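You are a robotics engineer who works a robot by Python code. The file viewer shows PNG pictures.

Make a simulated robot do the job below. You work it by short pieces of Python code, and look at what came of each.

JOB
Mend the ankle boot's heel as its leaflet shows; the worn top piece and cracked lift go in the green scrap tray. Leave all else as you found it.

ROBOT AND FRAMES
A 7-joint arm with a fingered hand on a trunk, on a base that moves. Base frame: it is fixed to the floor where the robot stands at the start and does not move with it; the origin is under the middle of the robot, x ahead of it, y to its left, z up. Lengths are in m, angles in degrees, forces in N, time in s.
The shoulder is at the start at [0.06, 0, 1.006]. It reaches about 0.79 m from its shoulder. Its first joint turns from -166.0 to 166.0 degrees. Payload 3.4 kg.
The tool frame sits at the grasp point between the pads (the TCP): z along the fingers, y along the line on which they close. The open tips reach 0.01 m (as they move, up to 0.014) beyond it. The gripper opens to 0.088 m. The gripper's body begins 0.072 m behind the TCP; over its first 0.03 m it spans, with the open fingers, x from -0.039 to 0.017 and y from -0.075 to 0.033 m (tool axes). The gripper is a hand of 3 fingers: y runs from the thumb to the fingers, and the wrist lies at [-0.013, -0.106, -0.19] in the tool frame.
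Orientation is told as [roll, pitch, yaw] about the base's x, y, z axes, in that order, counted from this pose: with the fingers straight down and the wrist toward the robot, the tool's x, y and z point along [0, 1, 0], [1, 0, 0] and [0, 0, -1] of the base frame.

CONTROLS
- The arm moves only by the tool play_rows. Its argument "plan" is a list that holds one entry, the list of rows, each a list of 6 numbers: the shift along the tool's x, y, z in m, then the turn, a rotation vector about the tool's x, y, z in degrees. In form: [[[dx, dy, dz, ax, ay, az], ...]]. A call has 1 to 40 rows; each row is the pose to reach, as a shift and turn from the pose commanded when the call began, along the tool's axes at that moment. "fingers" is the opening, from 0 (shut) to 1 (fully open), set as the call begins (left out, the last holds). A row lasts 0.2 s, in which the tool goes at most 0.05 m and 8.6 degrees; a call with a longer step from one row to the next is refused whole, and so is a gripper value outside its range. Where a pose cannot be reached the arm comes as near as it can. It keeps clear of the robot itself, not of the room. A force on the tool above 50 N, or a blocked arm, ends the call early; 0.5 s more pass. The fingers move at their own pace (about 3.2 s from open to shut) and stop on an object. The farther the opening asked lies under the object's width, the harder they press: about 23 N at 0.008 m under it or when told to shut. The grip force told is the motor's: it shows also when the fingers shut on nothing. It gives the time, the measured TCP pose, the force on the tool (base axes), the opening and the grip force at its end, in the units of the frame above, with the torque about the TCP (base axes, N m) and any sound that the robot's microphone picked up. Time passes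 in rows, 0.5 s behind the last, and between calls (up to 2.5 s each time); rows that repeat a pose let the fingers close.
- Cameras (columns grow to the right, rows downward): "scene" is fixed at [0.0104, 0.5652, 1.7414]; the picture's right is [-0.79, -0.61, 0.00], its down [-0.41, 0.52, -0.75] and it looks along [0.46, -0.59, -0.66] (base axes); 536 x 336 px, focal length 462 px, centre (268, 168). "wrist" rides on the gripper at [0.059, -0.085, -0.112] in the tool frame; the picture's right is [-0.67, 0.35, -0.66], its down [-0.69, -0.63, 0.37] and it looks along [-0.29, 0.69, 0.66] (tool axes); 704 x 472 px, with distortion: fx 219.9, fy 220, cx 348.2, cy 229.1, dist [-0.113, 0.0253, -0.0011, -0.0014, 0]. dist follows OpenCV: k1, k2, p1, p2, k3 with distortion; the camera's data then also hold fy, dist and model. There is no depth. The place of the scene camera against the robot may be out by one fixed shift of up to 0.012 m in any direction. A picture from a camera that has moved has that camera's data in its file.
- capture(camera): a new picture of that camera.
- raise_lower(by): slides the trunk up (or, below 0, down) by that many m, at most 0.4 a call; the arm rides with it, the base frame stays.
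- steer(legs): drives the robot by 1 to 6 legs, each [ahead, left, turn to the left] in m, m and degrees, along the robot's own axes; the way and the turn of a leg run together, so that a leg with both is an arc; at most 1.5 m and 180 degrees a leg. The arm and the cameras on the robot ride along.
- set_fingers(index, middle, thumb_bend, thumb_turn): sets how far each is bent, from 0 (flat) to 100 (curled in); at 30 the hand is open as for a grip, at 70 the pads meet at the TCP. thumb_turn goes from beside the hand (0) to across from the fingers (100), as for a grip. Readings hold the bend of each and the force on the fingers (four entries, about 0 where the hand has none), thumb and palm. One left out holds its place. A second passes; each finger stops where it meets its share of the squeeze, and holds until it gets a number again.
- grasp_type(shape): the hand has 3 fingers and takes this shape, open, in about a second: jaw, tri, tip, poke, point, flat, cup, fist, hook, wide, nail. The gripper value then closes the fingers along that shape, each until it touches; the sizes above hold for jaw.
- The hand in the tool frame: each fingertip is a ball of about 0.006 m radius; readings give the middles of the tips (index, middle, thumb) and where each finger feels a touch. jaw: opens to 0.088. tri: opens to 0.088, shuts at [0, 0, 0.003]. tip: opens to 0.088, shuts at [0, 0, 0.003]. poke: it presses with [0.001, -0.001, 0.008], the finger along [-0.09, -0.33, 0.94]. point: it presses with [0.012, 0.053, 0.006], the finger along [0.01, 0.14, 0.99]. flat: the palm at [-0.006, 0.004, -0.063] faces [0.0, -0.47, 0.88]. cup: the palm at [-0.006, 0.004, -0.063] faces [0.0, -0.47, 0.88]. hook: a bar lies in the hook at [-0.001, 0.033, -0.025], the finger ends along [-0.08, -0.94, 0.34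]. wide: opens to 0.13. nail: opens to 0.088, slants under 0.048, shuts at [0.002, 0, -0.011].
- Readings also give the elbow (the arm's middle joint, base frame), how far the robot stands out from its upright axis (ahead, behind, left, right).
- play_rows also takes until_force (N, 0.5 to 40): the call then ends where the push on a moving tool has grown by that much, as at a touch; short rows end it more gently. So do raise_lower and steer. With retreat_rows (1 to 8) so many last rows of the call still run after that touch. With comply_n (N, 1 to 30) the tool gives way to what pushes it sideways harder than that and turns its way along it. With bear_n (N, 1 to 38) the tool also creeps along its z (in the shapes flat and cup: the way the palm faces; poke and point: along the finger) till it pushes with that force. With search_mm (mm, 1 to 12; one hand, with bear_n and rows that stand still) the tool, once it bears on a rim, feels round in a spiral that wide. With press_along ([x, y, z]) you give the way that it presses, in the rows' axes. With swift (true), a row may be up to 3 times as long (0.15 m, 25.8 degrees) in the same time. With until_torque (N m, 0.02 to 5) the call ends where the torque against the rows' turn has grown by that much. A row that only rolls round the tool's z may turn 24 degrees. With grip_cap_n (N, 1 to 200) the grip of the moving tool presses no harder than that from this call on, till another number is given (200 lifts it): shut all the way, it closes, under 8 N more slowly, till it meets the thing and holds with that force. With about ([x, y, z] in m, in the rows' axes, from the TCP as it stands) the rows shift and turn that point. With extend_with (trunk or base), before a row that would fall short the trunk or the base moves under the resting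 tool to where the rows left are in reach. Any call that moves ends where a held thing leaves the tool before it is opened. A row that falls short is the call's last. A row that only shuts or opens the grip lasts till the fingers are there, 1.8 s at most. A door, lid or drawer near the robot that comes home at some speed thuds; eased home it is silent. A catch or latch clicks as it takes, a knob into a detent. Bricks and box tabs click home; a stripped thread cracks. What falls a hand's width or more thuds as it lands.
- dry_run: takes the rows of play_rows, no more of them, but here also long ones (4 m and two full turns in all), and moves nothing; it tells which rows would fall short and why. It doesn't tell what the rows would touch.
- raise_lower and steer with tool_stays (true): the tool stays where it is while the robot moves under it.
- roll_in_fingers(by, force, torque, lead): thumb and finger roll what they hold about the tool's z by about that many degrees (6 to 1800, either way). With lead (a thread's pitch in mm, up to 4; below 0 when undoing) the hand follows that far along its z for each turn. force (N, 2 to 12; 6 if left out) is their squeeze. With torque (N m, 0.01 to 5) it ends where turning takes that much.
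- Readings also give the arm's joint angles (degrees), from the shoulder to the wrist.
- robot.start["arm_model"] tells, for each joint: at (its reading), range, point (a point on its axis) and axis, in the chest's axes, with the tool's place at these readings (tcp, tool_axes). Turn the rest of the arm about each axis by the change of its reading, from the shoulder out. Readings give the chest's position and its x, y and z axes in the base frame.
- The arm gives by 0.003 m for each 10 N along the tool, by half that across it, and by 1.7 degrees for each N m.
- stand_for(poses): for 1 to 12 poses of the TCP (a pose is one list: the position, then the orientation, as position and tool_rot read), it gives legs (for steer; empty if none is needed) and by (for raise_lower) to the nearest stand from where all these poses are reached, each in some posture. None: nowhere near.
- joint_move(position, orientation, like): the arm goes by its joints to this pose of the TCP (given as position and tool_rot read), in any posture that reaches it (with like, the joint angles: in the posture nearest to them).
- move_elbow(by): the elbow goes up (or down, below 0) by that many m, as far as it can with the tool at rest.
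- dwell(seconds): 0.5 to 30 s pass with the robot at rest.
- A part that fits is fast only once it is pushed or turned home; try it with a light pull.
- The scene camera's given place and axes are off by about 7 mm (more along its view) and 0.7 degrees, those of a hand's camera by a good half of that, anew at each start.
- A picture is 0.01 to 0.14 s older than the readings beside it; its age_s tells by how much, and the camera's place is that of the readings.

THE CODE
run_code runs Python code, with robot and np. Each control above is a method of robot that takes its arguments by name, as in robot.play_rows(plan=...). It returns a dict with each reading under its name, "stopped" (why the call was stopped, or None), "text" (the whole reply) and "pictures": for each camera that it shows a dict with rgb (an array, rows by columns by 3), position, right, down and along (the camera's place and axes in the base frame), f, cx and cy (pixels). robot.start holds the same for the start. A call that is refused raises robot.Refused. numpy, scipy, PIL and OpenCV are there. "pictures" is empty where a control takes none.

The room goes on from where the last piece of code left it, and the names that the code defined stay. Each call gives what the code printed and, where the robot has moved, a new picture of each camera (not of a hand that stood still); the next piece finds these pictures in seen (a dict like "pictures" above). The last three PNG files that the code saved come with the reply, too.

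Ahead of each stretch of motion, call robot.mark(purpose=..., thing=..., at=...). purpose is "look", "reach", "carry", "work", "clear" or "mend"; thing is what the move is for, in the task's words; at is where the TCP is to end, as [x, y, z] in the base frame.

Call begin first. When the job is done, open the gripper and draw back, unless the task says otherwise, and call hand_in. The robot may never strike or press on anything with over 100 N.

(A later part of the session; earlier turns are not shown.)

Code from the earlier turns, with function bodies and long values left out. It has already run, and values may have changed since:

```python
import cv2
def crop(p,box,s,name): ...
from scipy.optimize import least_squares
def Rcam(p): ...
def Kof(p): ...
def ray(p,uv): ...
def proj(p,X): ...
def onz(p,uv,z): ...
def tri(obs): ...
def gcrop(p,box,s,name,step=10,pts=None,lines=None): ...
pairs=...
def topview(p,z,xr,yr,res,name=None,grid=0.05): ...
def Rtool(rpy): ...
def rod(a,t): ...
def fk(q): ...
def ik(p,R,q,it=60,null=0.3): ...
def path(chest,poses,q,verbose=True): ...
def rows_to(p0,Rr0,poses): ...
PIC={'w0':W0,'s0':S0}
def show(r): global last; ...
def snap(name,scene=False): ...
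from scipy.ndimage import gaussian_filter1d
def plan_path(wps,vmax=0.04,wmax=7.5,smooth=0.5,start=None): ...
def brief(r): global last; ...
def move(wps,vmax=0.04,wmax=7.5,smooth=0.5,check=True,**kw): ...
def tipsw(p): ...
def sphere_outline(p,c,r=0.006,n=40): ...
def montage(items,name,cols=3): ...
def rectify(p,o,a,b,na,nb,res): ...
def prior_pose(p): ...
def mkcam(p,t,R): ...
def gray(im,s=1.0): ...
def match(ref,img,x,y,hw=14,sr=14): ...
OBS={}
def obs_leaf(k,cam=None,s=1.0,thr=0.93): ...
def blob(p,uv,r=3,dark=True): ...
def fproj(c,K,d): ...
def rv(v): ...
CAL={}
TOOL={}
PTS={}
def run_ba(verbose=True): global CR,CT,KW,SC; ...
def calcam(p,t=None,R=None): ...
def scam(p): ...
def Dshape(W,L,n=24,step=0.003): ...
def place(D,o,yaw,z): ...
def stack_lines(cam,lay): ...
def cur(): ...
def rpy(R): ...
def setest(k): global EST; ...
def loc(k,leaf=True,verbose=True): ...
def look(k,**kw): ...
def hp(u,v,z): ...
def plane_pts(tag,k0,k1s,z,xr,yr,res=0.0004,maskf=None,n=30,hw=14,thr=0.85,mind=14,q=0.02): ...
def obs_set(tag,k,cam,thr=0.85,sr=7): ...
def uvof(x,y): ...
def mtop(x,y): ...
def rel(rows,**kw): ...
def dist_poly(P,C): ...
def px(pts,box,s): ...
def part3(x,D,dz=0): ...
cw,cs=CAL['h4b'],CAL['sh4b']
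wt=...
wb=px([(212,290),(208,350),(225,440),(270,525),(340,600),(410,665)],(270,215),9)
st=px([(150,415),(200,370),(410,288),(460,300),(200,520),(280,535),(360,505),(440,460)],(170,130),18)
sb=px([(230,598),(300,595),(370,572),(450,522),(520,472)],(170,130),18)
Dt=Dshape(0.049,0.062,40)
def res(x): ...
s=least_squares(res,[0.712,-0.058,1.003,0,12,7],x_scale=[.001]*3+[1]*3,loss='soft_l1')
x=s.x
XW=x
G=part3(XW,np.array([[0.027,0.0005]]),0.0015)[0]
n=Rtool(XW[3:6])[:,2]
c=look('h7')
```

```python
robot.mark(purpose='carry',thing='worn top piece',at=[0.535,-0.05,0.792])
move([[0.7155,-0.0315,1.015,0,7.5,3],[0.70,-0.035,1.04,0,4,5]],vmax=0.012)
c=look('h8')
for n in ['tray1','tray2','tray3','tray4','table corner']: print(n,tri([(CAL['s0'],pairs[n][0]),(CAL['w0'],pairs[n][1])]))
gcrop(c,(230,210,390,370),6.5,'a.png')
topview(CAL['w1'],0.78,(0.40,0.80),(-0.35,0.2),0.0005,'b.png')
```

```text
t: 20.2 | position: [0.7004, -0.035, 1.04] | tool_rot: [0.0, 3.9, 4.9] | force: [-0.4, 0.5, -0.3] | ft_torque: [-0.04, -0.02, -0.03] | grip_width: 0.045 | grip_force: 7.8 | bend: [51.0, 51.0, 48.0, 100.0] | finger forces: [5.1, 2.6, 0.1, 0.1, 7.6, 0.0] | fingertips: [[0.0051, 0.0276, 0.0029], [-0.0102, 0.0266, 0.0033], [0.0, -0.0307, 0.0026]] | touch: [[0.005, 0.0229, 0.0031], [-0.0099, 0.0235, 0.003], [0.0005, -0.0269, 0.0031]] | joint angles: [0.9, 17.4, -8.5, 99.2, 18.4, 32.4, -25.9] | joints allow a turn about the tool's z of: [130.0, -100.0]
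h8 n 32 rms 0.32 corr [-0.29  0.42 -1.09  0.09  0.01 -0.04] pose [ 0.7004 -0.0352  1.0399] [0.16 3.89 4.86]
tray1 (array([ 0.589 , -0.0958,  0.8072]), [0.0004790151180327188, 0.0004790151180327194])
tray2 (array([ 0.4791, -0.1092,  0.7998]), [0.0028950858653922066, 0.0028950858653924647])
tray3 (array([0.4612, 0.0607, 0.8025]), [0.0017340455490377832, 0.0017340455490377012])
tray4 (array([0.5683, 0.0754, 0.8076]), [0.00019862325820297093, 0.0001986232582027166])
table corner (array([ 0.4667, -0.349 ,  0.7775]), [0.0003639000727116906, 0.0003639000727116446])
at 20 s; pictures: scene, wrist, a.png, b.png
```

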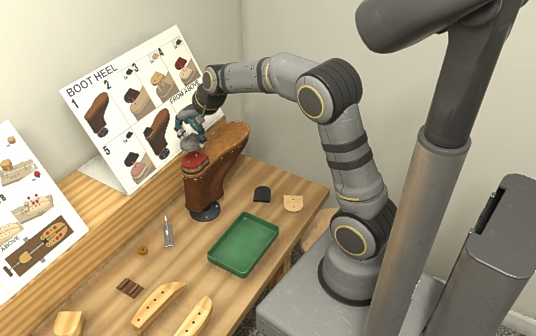

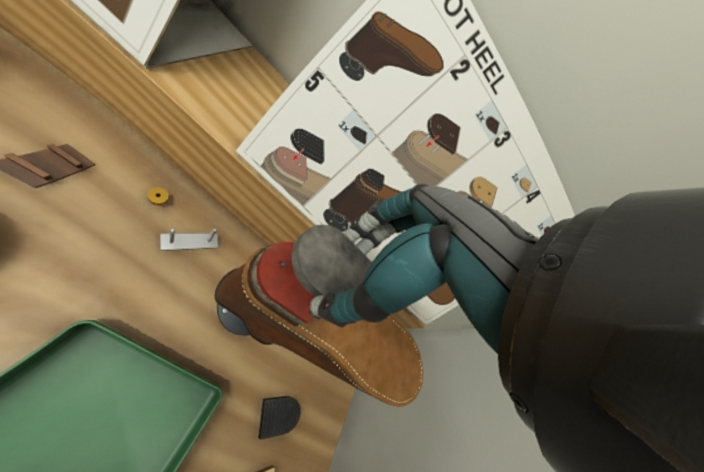

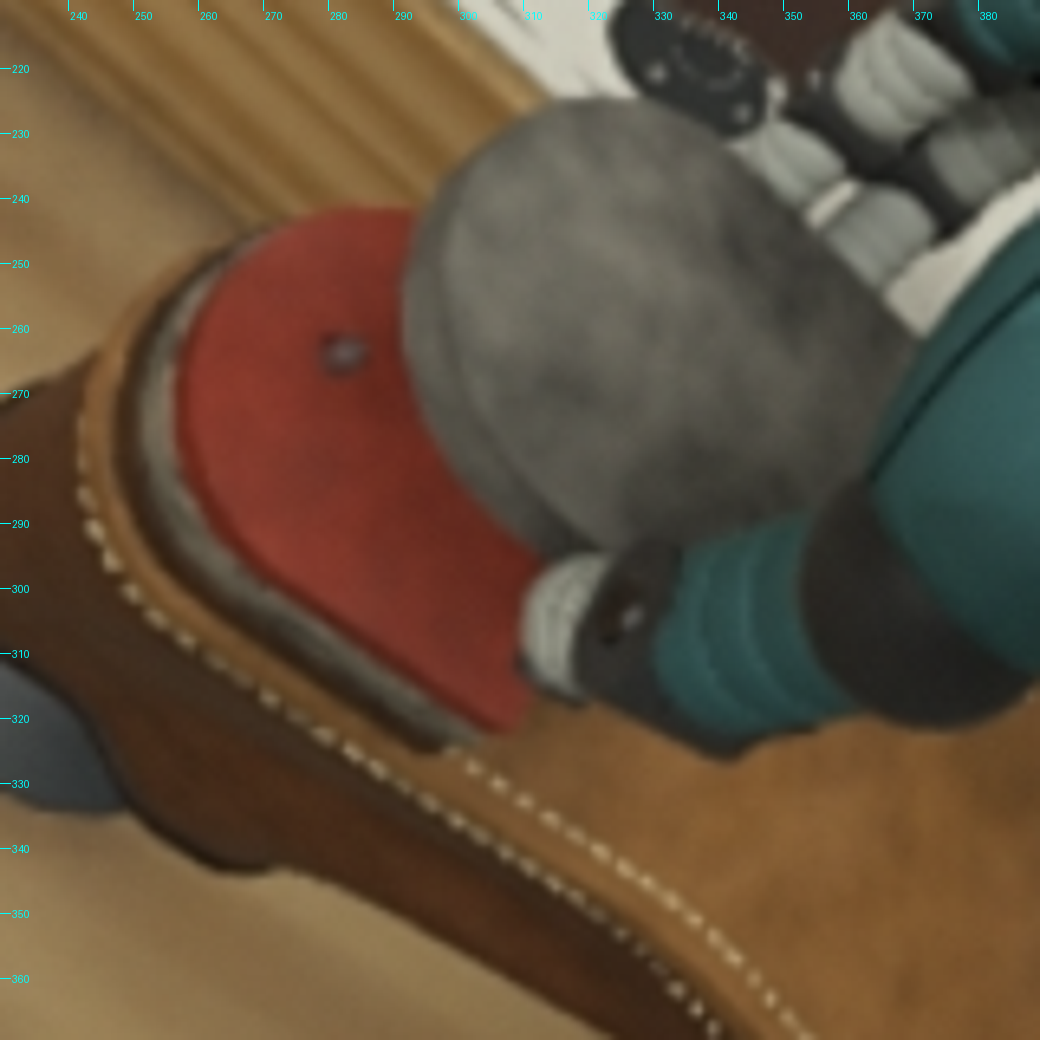

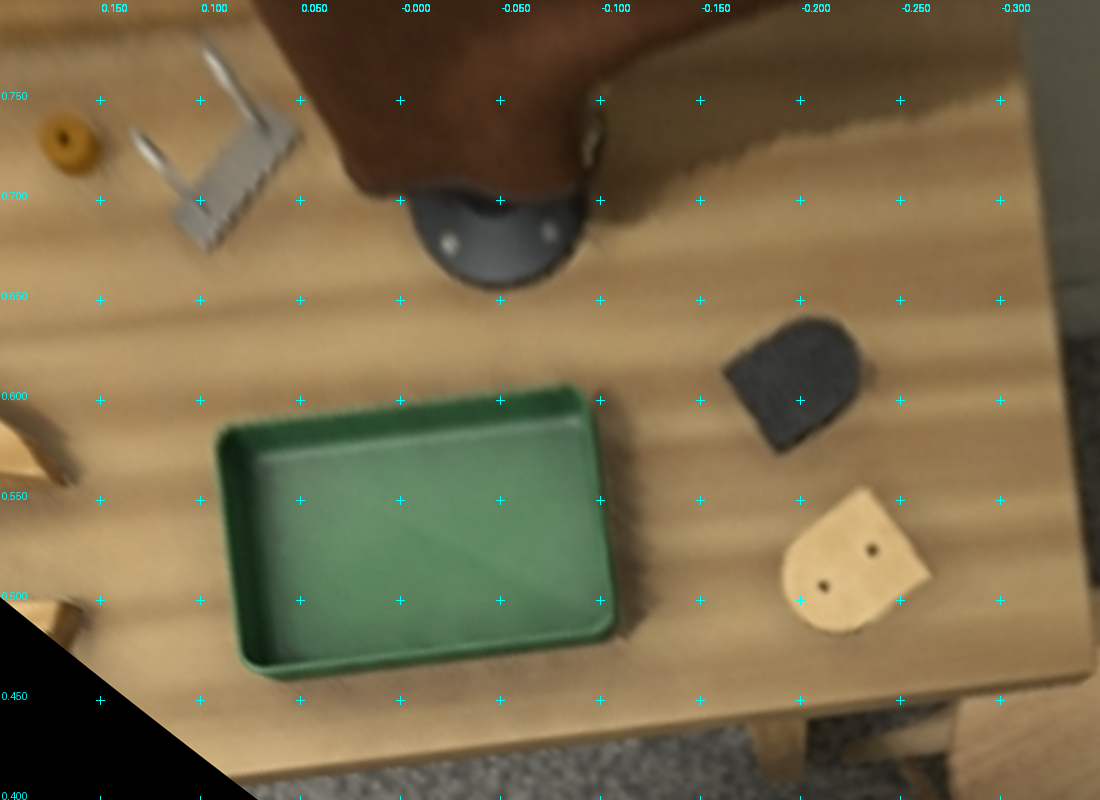

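```python
robot.mark(purpose='carry',thing='worn top piece',at=[0.525,-0.058,0.793])
move([[0.60,-0.045,1.03,12],[0.53,-0.057,0.92,25],[0.525,-0.058,0.825,28]],vmax=0.04,smooth=0.7)
c=look('t1',leaf=False)
crop(PIC['st1'],(190,150,330,290),7,'a.png')
```

```text
t: 22.9 | position: [0.5246, -0.06, 0.8259] | tool_rot: [0.2, 0.0, 28.3] | force: [-0.3, -0.3, -1.1] | ft_torque: [0.02, -0.04, 0.01] | grip_width: 0.045 | grip_force: 7.8 | bend: [51.0, 51.0, 48.0, 100.0] | finger forces: [5.0, 2.6, 0.0, 0.0, 7.6, 0.1] | fingertips: [[0.0051, 0.0276, 0.0029], [-0.0102, 0.0266, 0.0033], [0.0, -0.0307, 0.0026]] | touch: [[0.0044, 0.0233, 0.0029], [-0.01, 0.0229, 0.0029], [0.0, -0.027, 0.0034]] | joint angles: [19.5, 31.0, -8.5, 137.7, 108.3, 35.7, -158.8] | joints allow a turn about the tool's z of: [30.0, -190.0]
t1 n 1 rms 0.45 corr [-0.45  0.72  0.09  0.01 -0.    0.05] pose [ 0.5246 -0.0593  0.8255] [ 0.18  0.01 28.29]
at 23 s; pictures: scene, wrist, a.png
```

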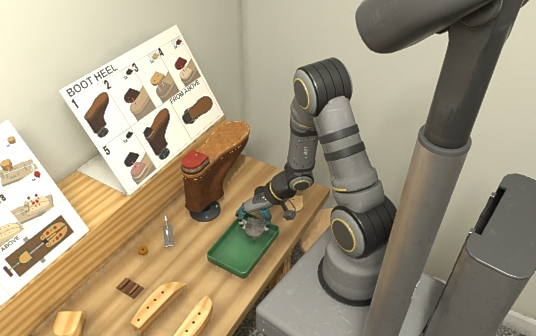

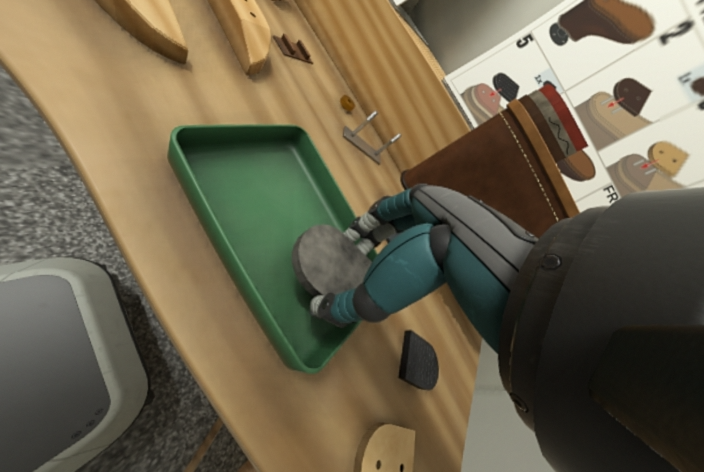

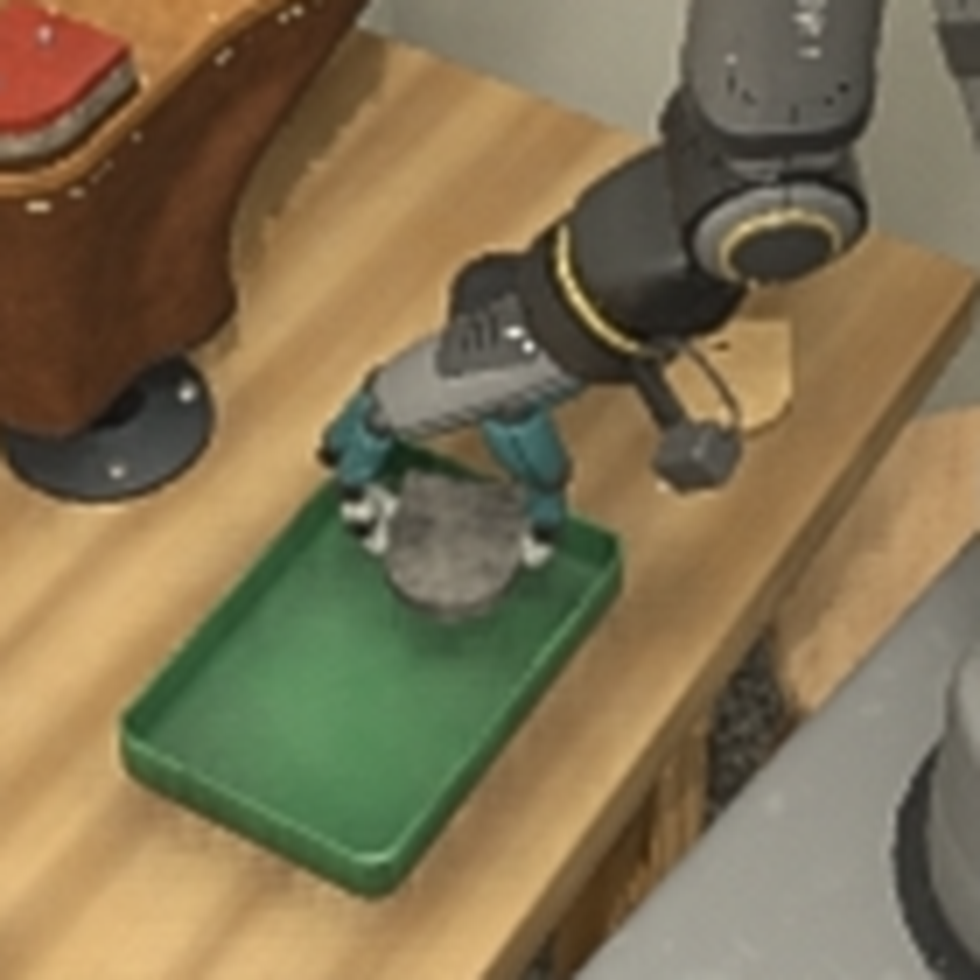

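```python
move([[0.526,-0.056,0.788,25]],vmax=0.006,until_force=2.5)
c=look('t2',leaf=False)
gcrop(PIC['t1'],(490,70,610,190),9,'a.png')
```

```text
t: 25.2 | position: [0.5266, -0.0557, 0.7936] | tool_rot: [-0.4, -0.3, 25.3] | force: [-1.0, -0.4, 2.2] | ft_torque: [0.03, 0.0, -0.01] | grip_width: 0.0448 | grip_force: 8.5 | bend: [51.0, 51.0, 48.0, 100.0] | finger forces: [4.3, 3.9, 0.0, 0.1, 7.2, 0.0] | fingertips: [[0.0051, 0.0276, 0.0029], [-0.0082, 0.0271, 0.0026], [-0.001, -0.0309, 0.0031]] | touch: [[0.0054, 0.023, 0.0024], [-0.008, 0.0242, 0.0062], [-0.0005, -0.0278, 0.0028]] | joint angles: [17.5, 38.6, -8.5, 136.4, 121.7, 38.3, -168.2] | joints allow a turn about the tool's z of: [20.0, -200.0] | stopped in row 8: the force on the tool changed by as much as was asked; the commanded pose now lies on the row's line, as far along as the tool got
t2 n 1 rms 0.72 corr [-0.08  0.77  1.13  0.05 -0.04  0.03] pose [ 0.5262 -0.055   0.7948] [-0.27 -0.3  25.33]
at 25 s; pictures: scene, wrist, a.png
```

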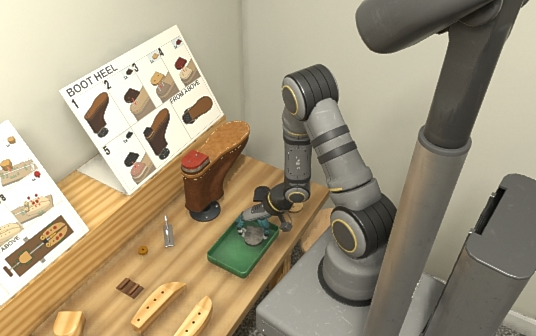

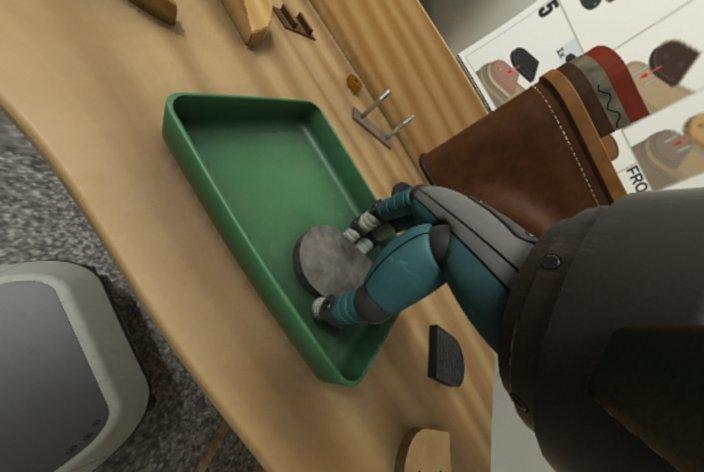

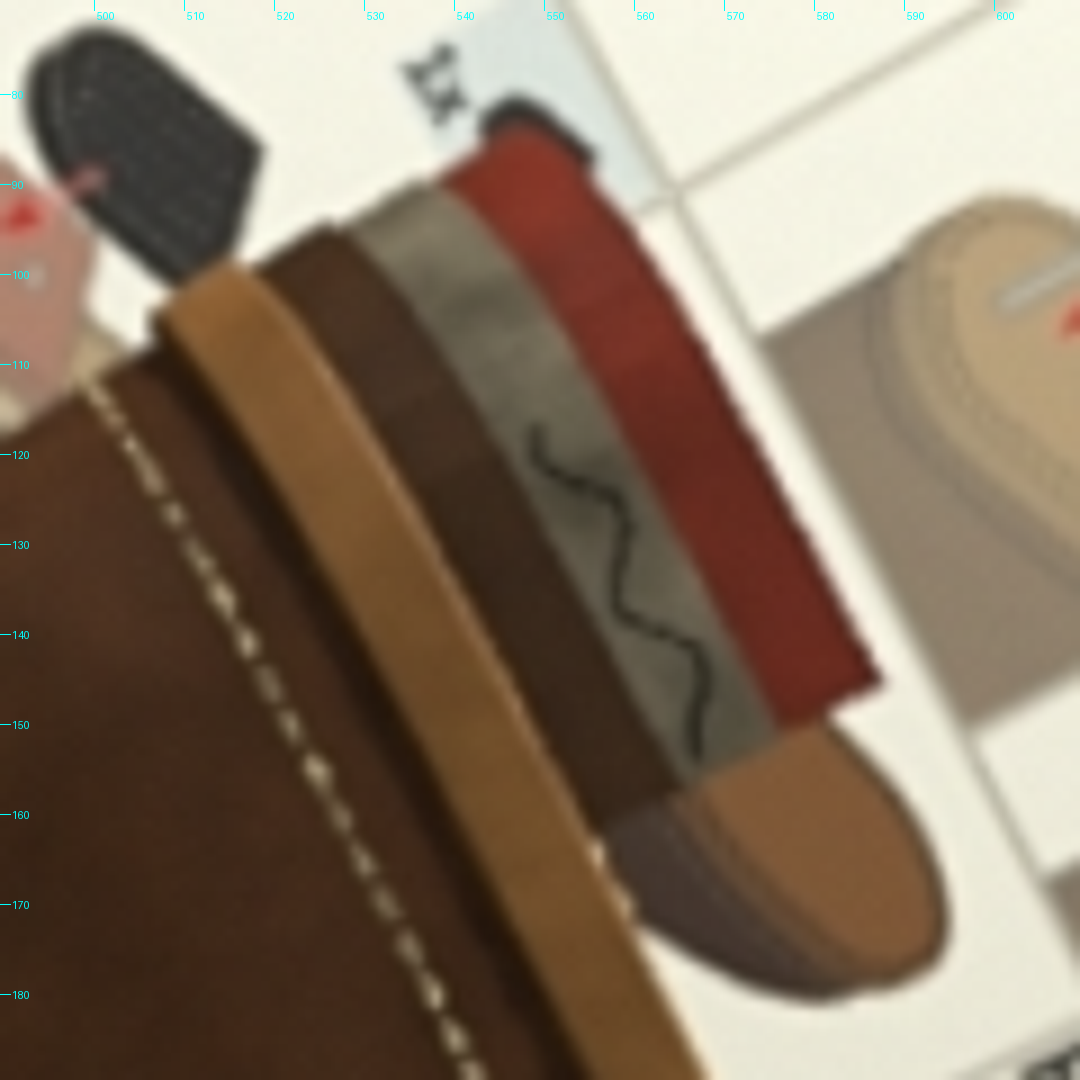

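```python
robot.mark(purpose='clear',thing='worn top piece',at=[0.526,-0.055,0.83])
rel([[0,0,-0.001]]*2,fingers=0.66)
snap('t3',True)
G=hp(0.030,0,1.02)
robot.mark(purpose='reach',thing='red lift',at=list(G))
move([[0.527,-0.055,0.85,22],[0.56,-0.05,0.96,15],[0.62,-0.04,1.035,9],[G[0]-0.005,G[1],1.03,7]],vmax=0.04,smooth=0.5)
c=look('r1')
for k in ['t1','t2']: print(obs_leaf(k,s=2))
for kk,n in list(OBS):
    if kk in('t1','t2') and n in PTS and np.linalg.norm(proj(CAL[kk],PTS[n])-OBS[(kk,n)])>4: del OBS[(kk,n)]
    elif kk in('h4','h3','h7'): del OBS[(kk,n)]
gcrop(c,(240,230,370,360),8,'a.png')
gcrop(PIC['t2'],(545,35,665,155),9,'b.png')
gcrop(PIC['t1'],(340,320,460,472),7,'c.png',pts=proj(CAL['t1'],[PTS['tf'],PTS['tb'],PTS['blk1']]))
```

```text
t: 26.3 | position: [0.5253, -0.0555, 0.7943] | tool_rot: [-0.3, -0.3, 25.3] | force: [-0.1, -0.4, 0.9] | ft_torque: [-0.01, 0.0, -0.03] | grip_width: 0.0584 | grip_force: 0.0 | bend: [45.0, 43.0, 43.0, 100.0] | finger forces: [0.1, 0.5, 0.1, 0.1, 0.1, 0.0] | fingertips: [[0.0063, 0.0339, 0.0032], [-0.0081, 0.0356, 0.0034], [-0.0003, -0.0364, 0.003]] | touch: [-, [-0.0055, 0.0363, 0.0092], -] | joint angles: [17.6, 38.6, -8.6, 136.6, 121.6, 38.5, -168.4] | joints allow a turn about the tool's z of: [20.0, -200.0]
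t: 28.9 | position: [0.6952, -0.0301, 1.028] | tool_rot: [0.0, 0.5, 6.9] | force: [0.6, 0.5, 0.0] | ft_torque: [-0.01, 0.01, 0.01] | grip_width: 0.0573 | grip_force: 0.1 | bend: [44.0, 44.0, 44.0, 99.0] | finger forces: [0.0, 0.1, 0.0, 0.1, 0.0, 0.0] | fingertips: [[0.0063, 0.0339, 0.0032], [-0.0088, 0.0352, 0.0034], [0.0003, -0.0364, 0.0032]] | joint angles: [4.3, 15.4, -4.7, 105.3, 24.2, 25.7, -34.0] | joints allow a turn about the tool's z of: [10.0, -110.0]
r1 n 31 rms 0.49 corr [-0.34 -0.06 -0.79 -0.01  0.04  0.02] pose [ 0.6942 -0.0304  1.0277] [-0.01  0.49  6.92]
18
9
at 29 s; pictures: scene, wrist, a.png, b.png, c.png
```

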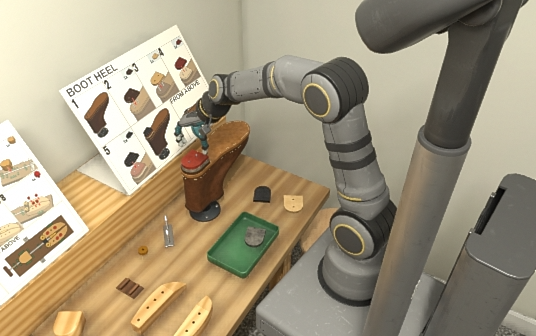

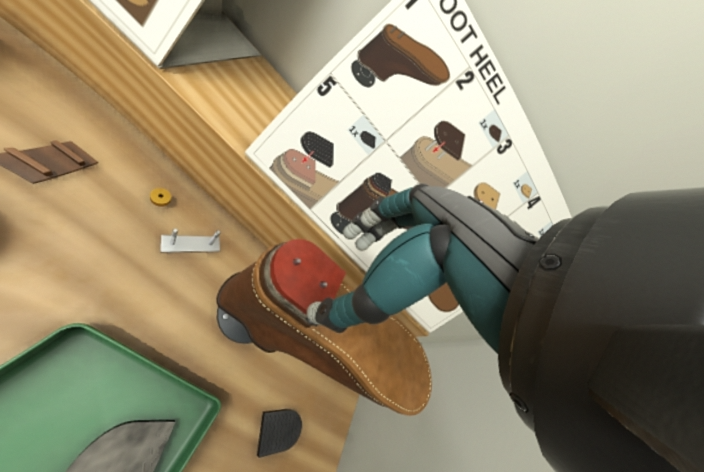

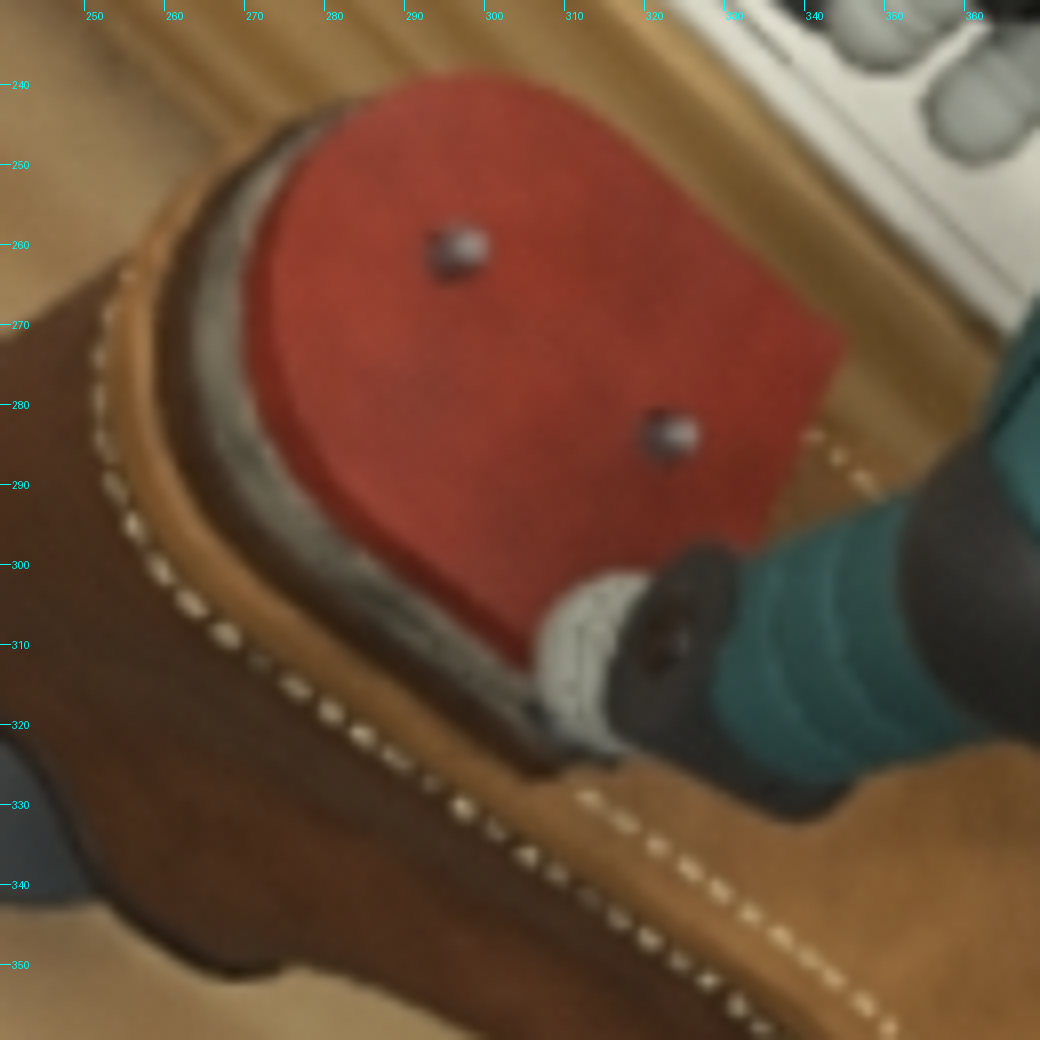

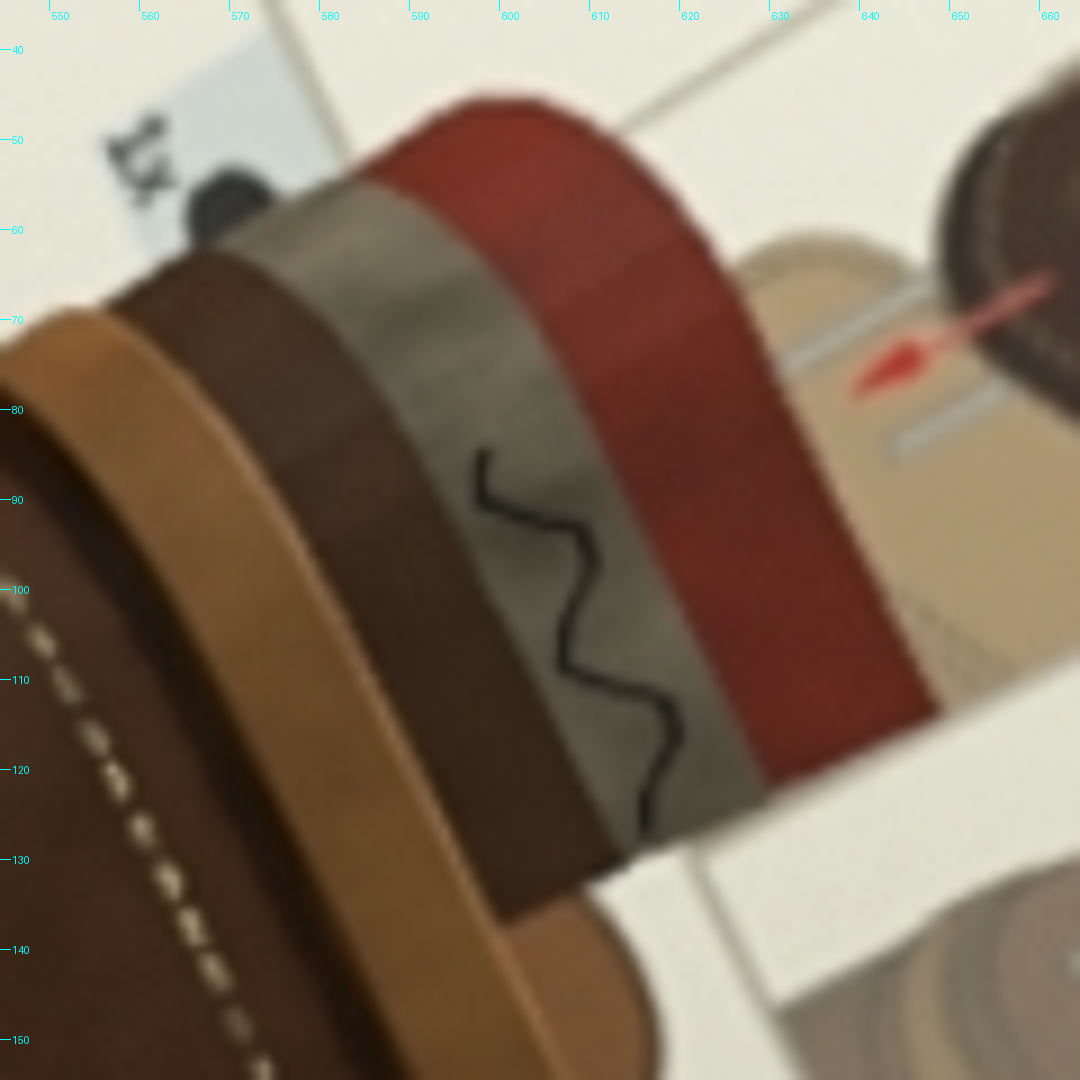

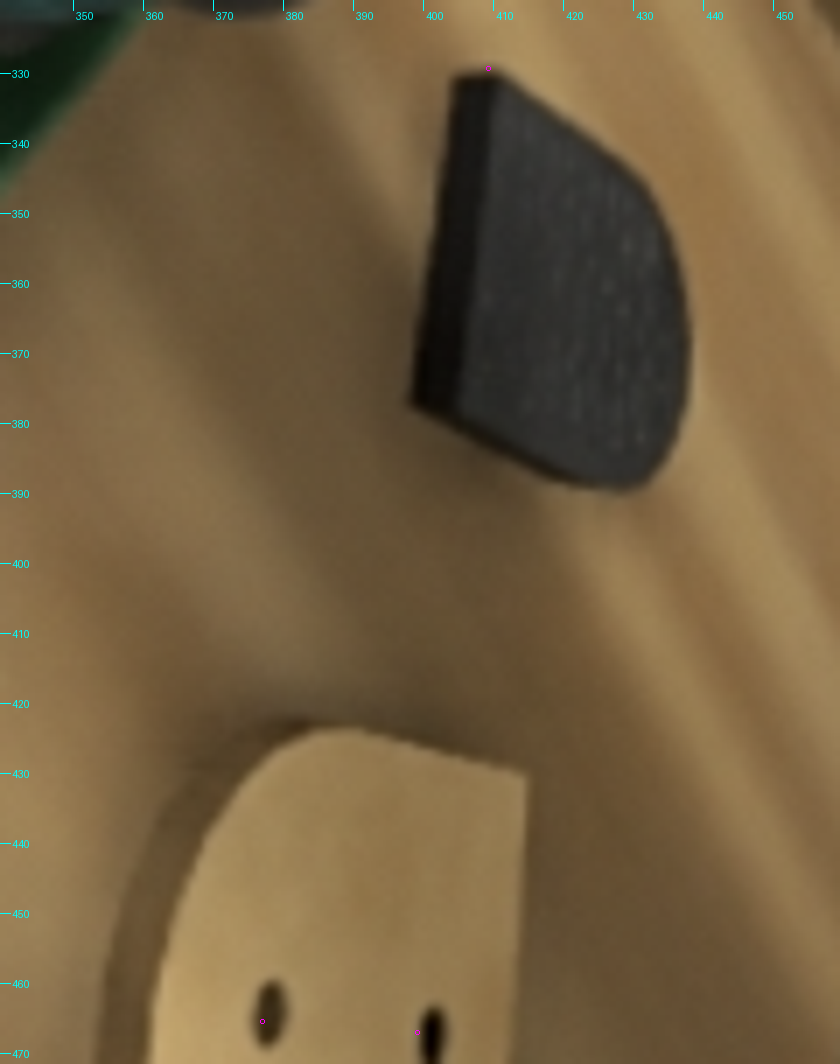

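```python
OBS[('t1','tb')]=np.array([378,464.4]);OBS[('t1','tf')]=np.array([401.3,467.8]);OBS[('t1','blk1')]=np.array([410.8,330.0])
for k,g in {'t1':(587.7,145.5),'t2':(649.2,113.8),'h4b':(326.2,327.2),'h8':(309.8,321.8)}.items():OBS[(k,'red_nc')]=np.array(g)
run_ba();setest('r1')
def edge_pts(cam,X,sr=2.5,minG=6):
    im=cam['rgb'].astype(np.float32);U=proj(cam,X);T=np.gradient(U,axis=0);ln=np.linalg.norm(T,axis=1)+1e-9;N=np.c_[T[:,1],-T[:,0]]/ln[:,None]
    s=np.arange(-sr-1,sr+1.01,0.25);out=[]
    for u,n in zip(U,N):
        prof=0
        for o in(-1,0,1):
            P=(u+np.outer(s,n)+o*np.array([-n[1],n[0]])).astype(np.float32);prof=prof+cv2.remap(im,P[None,:,0],P[None,:,1],cv2.INTER_CUBIC)[0]/3
        g=np.linalg.norm(gaussian_filter1d(prof,2.0,axis=0,order=1),axis=1)*4;i=g[4:-4].argmax()+4
        if i in(4,len(g)-5) or g[i]<minG:continue
        d=0.5*(g[i-1]-g[i+1])/(g[i-1]-2*g[i]+g[i+1]);out.append(u+n*(s[i]+d*0.25))
    return np.array(out)
def seg(a,b,n=10): return np.linspace(a,b,n)
def arc(W,L,a0,a1,n=14):
    a=np.radians(np.linspace(a0,a1,n));return np.c_[L-W/2+W/2*np.cos(a),W/2*np.sin(a)]
x=np.array([0.701,-0.0588,0.989,7,0.052,0.064,0.008])
def curves(x):
    o=x[:2];z=x[2];y=x[3];W,L,T=x[4:7];P=lambda D,dz=0:place(D,o,y,z-dz)
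    near=lambda a,b:seg([a,-W/2],[b,-W/2]);far=lambda a,b:seg([a,W/2],[b,W/2])
    return [('r1',P(far(0.003,0.037))),('r1',P(arc(W,L,35,90))),('r1',P(seg([0,0],[0,0.022]))),('r1',P(arc(W,L,-90,0))),('h4b',P(seg([0,-0.023],[0,-0.013],5))),('h4b',P(near(0.003,0.035))),
      ('t1',P(near(0.003,0.037))),('t2',P(near(0.003,0.037))),('t2',P(arc(W,L,-90,-20))),('t1',P(near(0.003,0.037),T)),('t2',P(near(0.003,0.037),T)),
      ('t1',seg(P(np.array([[0,-W/2]]),0.001)[0],P(np.array([[0,-W/2]]),0.004)[0],4)),('t2',seg(P(np.array([[0,-W/2]]),0.001)[0],P(np.array([[0,-W/2]]),0.007)[0],6))]
def efit(curves,x,scale,srs=(3,2,1.5),minG=4,prior=None):
    x=np.array(x,float);x0=x.copy()
    for sr in srs:
        E=[edge_pts(CAL[k],X,sr,minG) for k,X in curves(x)]
        def ext(C): return np.r_[[C[0]+3*(C[0]-C[1])],C,[C[-1]+3*(C[-1]-C[-2])]]
        def res(x):
            r=np.concatenate([dist_poly(e,ext(proj(CAL[k],X))) for e,(k,X) in zip(E,curves(x)) if len(e)])
            return r if prior is None else np.r_[r,0.3*(x-x0)/prior]
        s=least_squares(res,x,x_scale=scale,loss='soft_l1',f_scale=0.3);x=s.x
    print('fit',np.round(x,5).tolist(),'rms %.2f'%np.sqrt((s.fun**2).mean()),'n',[len(e) for e in E],'sd',np.sqrt(np.diag(np.linalg.pinv(s.jac.T@s.jac)))*.3)
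    return x,E
XR,E=efit(curves,x,[.001]*3+[1]+[.001]*3)
def showfit(curves,x,E,k,box,s,name,extra=[]):
    gcrop(CAL[k],box,s,name,lines=[proj(CAL[k],X) for kk,X in curves(x) if kk==k]+extra,pts=np.concatenate([e for e,(kk,X) in zip(E,curves(x)) if kk==k and len(e)]))
showfit(curves,XR,E,'r1',(240,230,370,360),8,'a.png');showfit(curves,XR,E,'t2',(545,35,665,155),8,'b.png')
```

```text
cam [-0.6596 -1.5863  0.6953 -0.3969 -0.1363  0.1429] sd [0.4279 0.4788 0.6104 0.0797 0.0838 0.0933]
scene [-8.2345 -1.3795  2.0442 -0.3581  0.1022  0.031 ] K [-0.0136 -0.2162 -0.5457]
{'h1': 0.63, 'h2': 0.23, 'h4b': 0.58, 'h5': 0.18, 'h6': 0.26, 'h8': 0.26, 'r1': 0.46, 't1': 0.72, 't2': 0.71, 'w0': 0.35, 'w1': 0.32, 'w2': 0.32, 's0': 0.56, 'tipw': 0.45, 'tips': 0.48}
h1 [ 0.25 -0.3   0.18 -0.03  0.03  0.03] [ 0.709  -0.0237  1.0315]
h2 [-0.    0.36  0.62 -0.02 -0.01 -0.02] [ 0.6974 -0.0301  0.9967]
h4b [ 0.06  0.   -0.21 -0.   -0.03 -0.04] [ 0.6979 -0.0287  1.0242]
h5 [-0.02 -0.35  0.25 -0.01  0.03  0.02] [ 0.7191 -0.0318  1.0203]
h6 [ 0.24 -0.16 -0.17 -0.04 -0.05 -0.01] [ 0.7166 -0.0313  0.9974]
h8 [-0.13  0.61 -0.75  0.06 -0.01 -0.07] [ 0.7006 -0.0351  1.0402]
r1 [-0.19 -0.03 -0.43 -0.03  0.03  0.02] [ 0.6943 -0.0304  1.0281]
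t1 [-0.43  0.22  0.09  0.02 -0.04  0.04] [ 0.5246 -0.0598  0.8255]
t2 [ 0.3  -0.16  0.32  0.03  0.02  0.01] [ 0.5265 -0.0559  0.794 ]
w0 [ 0.23 -0.05  0.08  0.02 -0.04  0.01] [ 0.2916 -0.2601  1.1707]
w1 [-0.19 -0.16  0.21 -0.01 -0.01 -0.01] [ 0.4418 -0.2595  1.171 ]
w2 [-0.08  0.02 -0.2   0.01  0.06  0.02] [ 0.4427 -0.2597  1.2697]
blk1 [ 0.6126 -0.1611  0.7892] [0.8 0.6 0.9]
hf [ 0.7238 -0.056   0.9979] [1.  0.6 1. ]
hn [ 0.6777 -0.0625  0.9962] [0.8 0.5 0.9]
red_nc [ 0.6768 -0.0615  0.9884] [0.5 0.4 0.6]
scr1 [ 0.6799 -0.0775  0.7879] [0.9 0.6 1.2]
scr2 [ 0.6723 -0.0279  0.7897] [0.7 0.5 1. ]
tb [ 0.506  -0.2121  0.7873] [0.7 0.7 0.9]
tf [ 0.5238 -0.2362  0.7873] [0.7 0.7 0.9]
wheel [0.7225 0.1591 0.792 ] [0.7 0.6 0.8]
fit [0.70074, -0.05837, 0.98745, 7.20851, 0.05444, 0.06411, 0.00737] rms 0.51 n [10, 14, 10, 12, 5, 10, 10, 10, 11, 10, 10, 4, 6] sd [0.0001 0.0001 0.     0.1991 0.0001 0.0002 0.0001]
at 29 s; pictures: a.png, b.png
```

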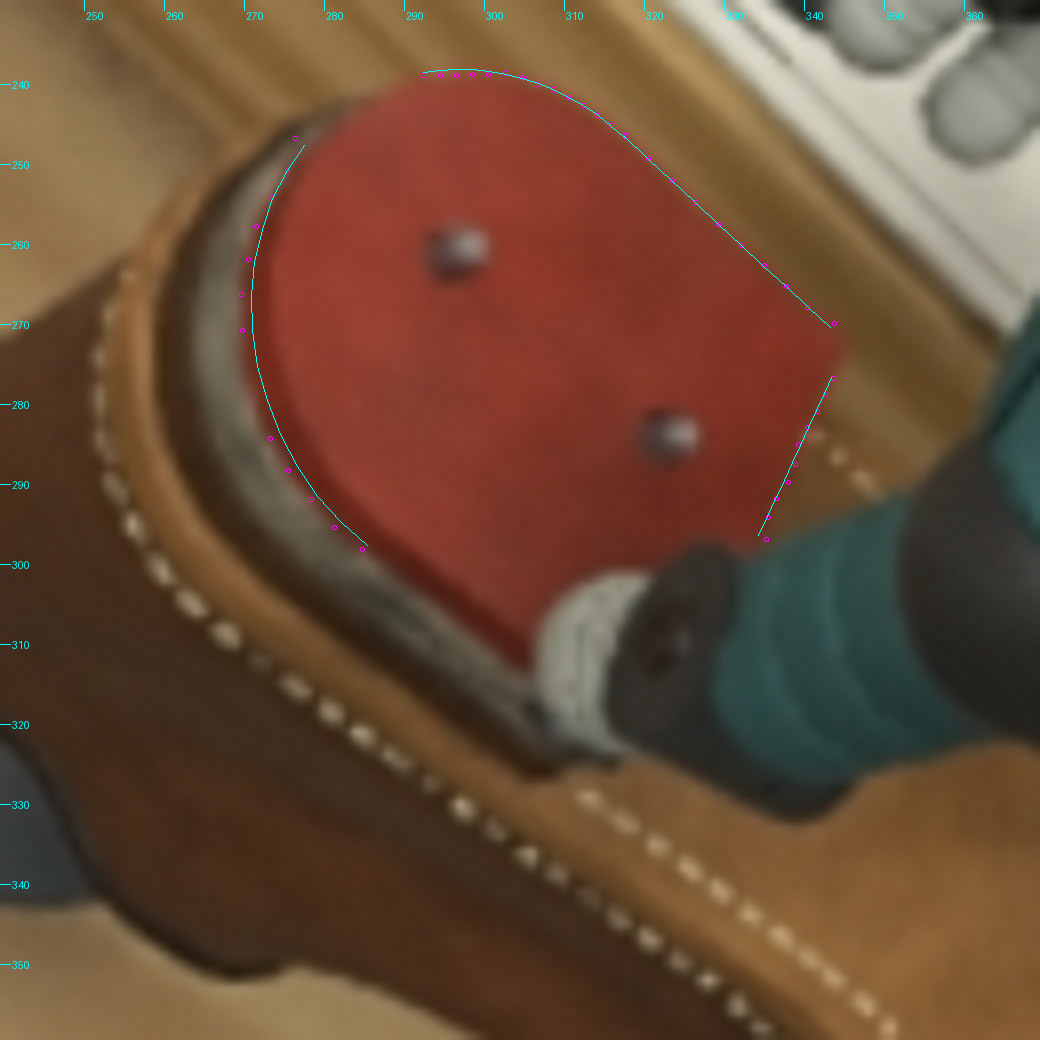

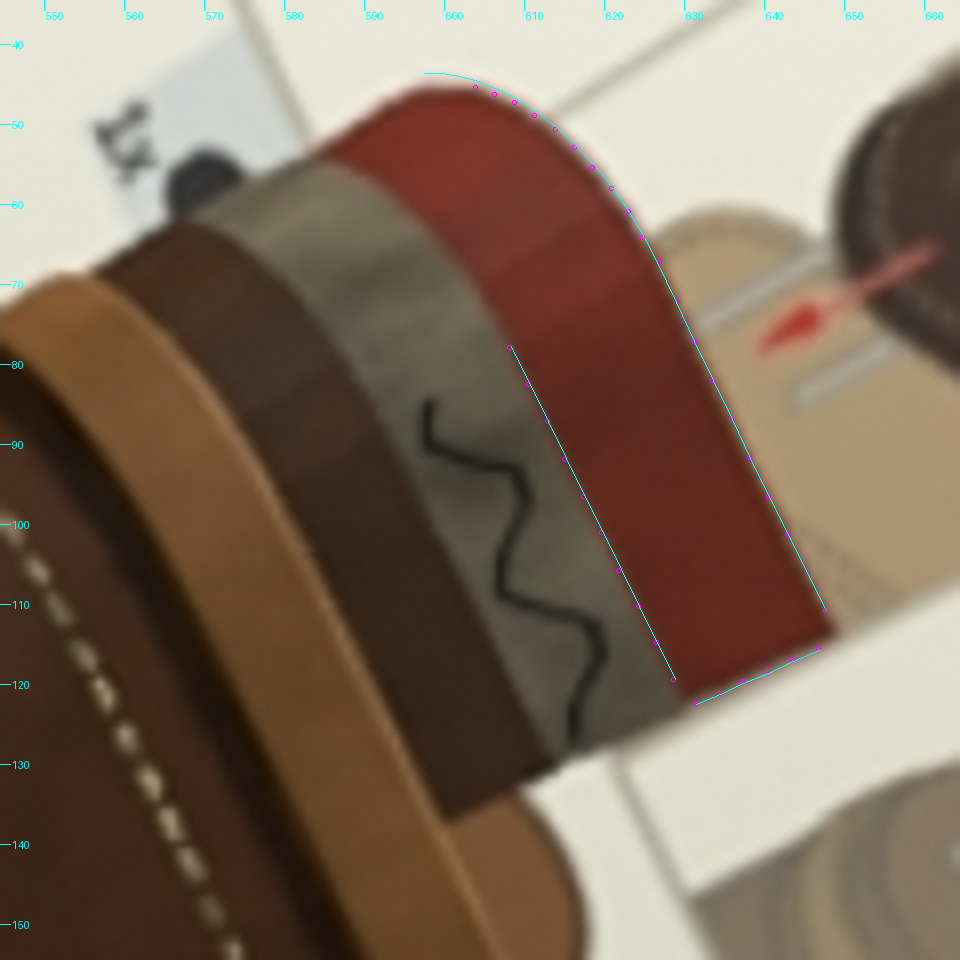

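```python
def curves(x):
    o=x[:2];z=x[2];y=x[3];W,L,T=x[4:7];P=lambda D,dz=0:place(D,o,y,z-dz)
    near=lambda a,b,e=0:seg([a,-W/2-e],[b,-W/2-e]);far=lambda a,b:seg([a,W/2],[b,W/2])
    return [('r1',P(far(0.003,0.037))),('r1',P(arc(W,L,25,90))),('r1',P(seg([0,0],[0,0.022]))),('r1',P(arc(W,L,-90,0),T)),('r1',P(near(0.018,0.036),T)),('h4b',P(seg([0,-0.023],[0,-0.013],5))),('h4b',P(near(0.003,0.035),T)),
      ('t1',P(near(0.003,0.037))),('t2',P(near(0.003,0.037))),('t2',P(arc(W,L,-90,-20))),('t1',P(near(0.003,0.037,.001),T)),('t2',P(near(0.003,0.037,.001),T)),
      ('t1',seg(P(np.array([[0,-W/2]]),0.001)[0],P(np.array([[0,-W/2]]),0.004)[0],4)),('t2',seg(P(np.array([[0,-W/2]]),0.001)[0],P(np.array([[0,-W/2]]),0.007)[0],6))]
XR,E=efit(curves,[0.7015,-0.0586,0.9882,7,0.052,0.0635,0.008],[.001]*3+[1]+[.001]*3)
HO=XR[:2].copy();HY=XR[3];ZR=XR[2]
def circ(c,r,n=24): a=np.linspace(0,2*np.pi,n);return np.array(c)+r*np.c_[np.cos(a),np.sin(a),0*a]
c=CAL['r1']
showfit(curves,XR,E,'r1',(260,230,355,320),11,'a.png',extra=[proj(c,circ(hp(u,0,ZR+dz),0.002)) for u in(0.015,0.045) for dz in (0,0.004)])
for uv in [(295.8,261.3),(322.4,284.1)]:print(uvof(*onz(c,uv,ZR)[:2]))
cs=CAL['st1']=scam(PIC['st1']);gcrop(cs,(175,140,215,180),24,'b.png',lines=[proj(cs,circ(hp(u,0,ZR+dz),0.002)) for u in(0.015,0.045) for dz in (0,0.004)]+[proj(cs,place(Dshape(*XR[4:6]),HO,HY,ZR))])
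```

```text
fit [0.70202, -0.05817, 0.98824, 7.78666, 0.05163, 0.06262, 0.00774] rms 0.22 n [10, 14, 10, 14, 10, 5, 10, 10, 10, 14, 10, 10, 4, 6] sd [0.0001 0.0001 0.     0.1846 0.0001 0.0001 0.    ]
(np.float64(0.04604396755703646), np.float64(0.000281281425799652))
(np.float64(0.015888590483947914), np.float64(5.768927520021557e-05))
at 29 s; pictures: a.png, b.png
```

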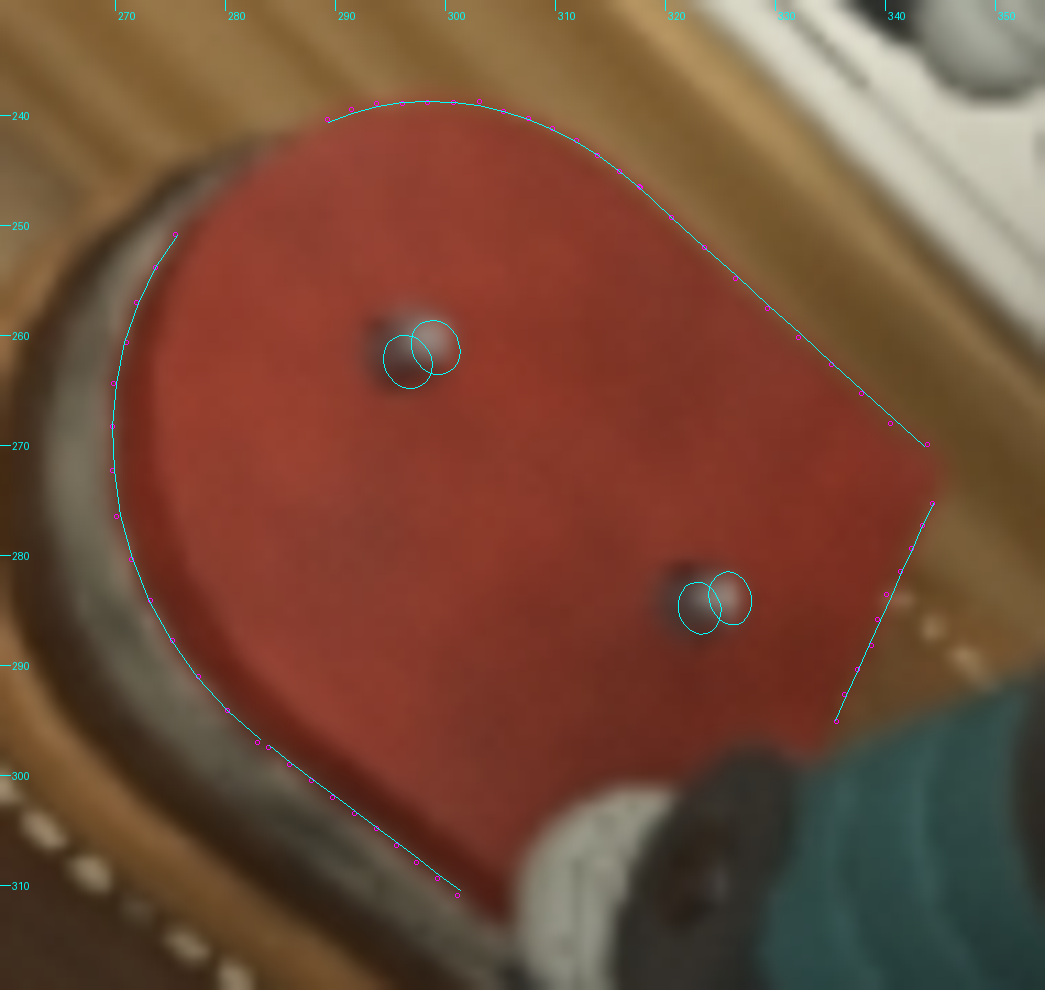

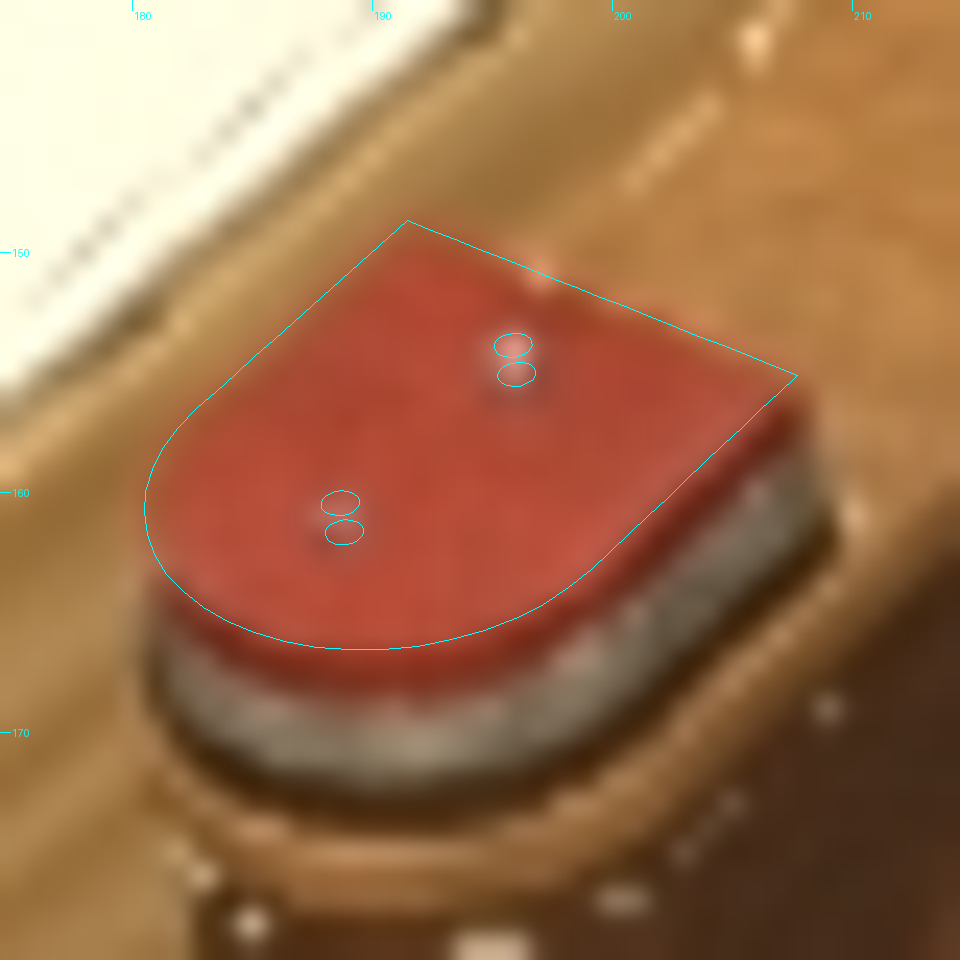

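```python
G=hp(0.031,0.0007,0.9875);print(G)
robot.mark(purpose='reach',thing='red lift',at=list(G))
move([[G[0],G[1],1.008,HY],[*G,HY]],vmax=0.010,fingers=0.74)
c=look('r2')
def where(k):
    t,R=TOOL[k];print('tcp u,v',np.round(uvof(t[0],t[1]),4),'z',round(t[2],4),'yaw-HY',round(rpy(R)[2]-HY,2))
where('r2')
gcrop(c,(270,200,400,345),7.5,'a.png',lines=[proj(c,place(Dshape(*XR[4:6]),HO,HY,ZR))])
```

```text
[ 0.6985 -0.0274  0.9875]
t: 30.6 | position: [0.697, -0.0273, 0.9877] | tool_rot: [0.2, 0.0, 7.5] | force: [-0.1, -0.2, -0.3] | ft_torque: [-0.02, 0.02, 0.0] | grip_width: 0.0644 | grip_force: 0.0 | bend: [41.0, 41.0, 40.0, 99.0] | finger forces: [0.0, 0.0, 0.0, 0.0, 0.0, 0.1] | fingertips: [[0.0061, 0.0375, 0.0035], [-0.0094, 0.0383, 0.0027], [-0.0001, -0.0391, 0.0024]] | joint angles: [8.0, 19.8, -0.3, 107.5, 30.2, 19.2, -41.2] | joints allow a turn about the tool's z of: [150.0, -120.0]
r2 n 31 rms 0.25 corr [ 0.18  0.24  0.23 -0.03 -0.02  0.02] pose [ 0.6978 -0.0269  0.9884] [ 0.16 -0.03  7.5 ]
tcp u,v [0.0315 0.    ] z 0.9884 yaw-HY -0.29
at 31 s; pictures: scene, wrist, a.png
```

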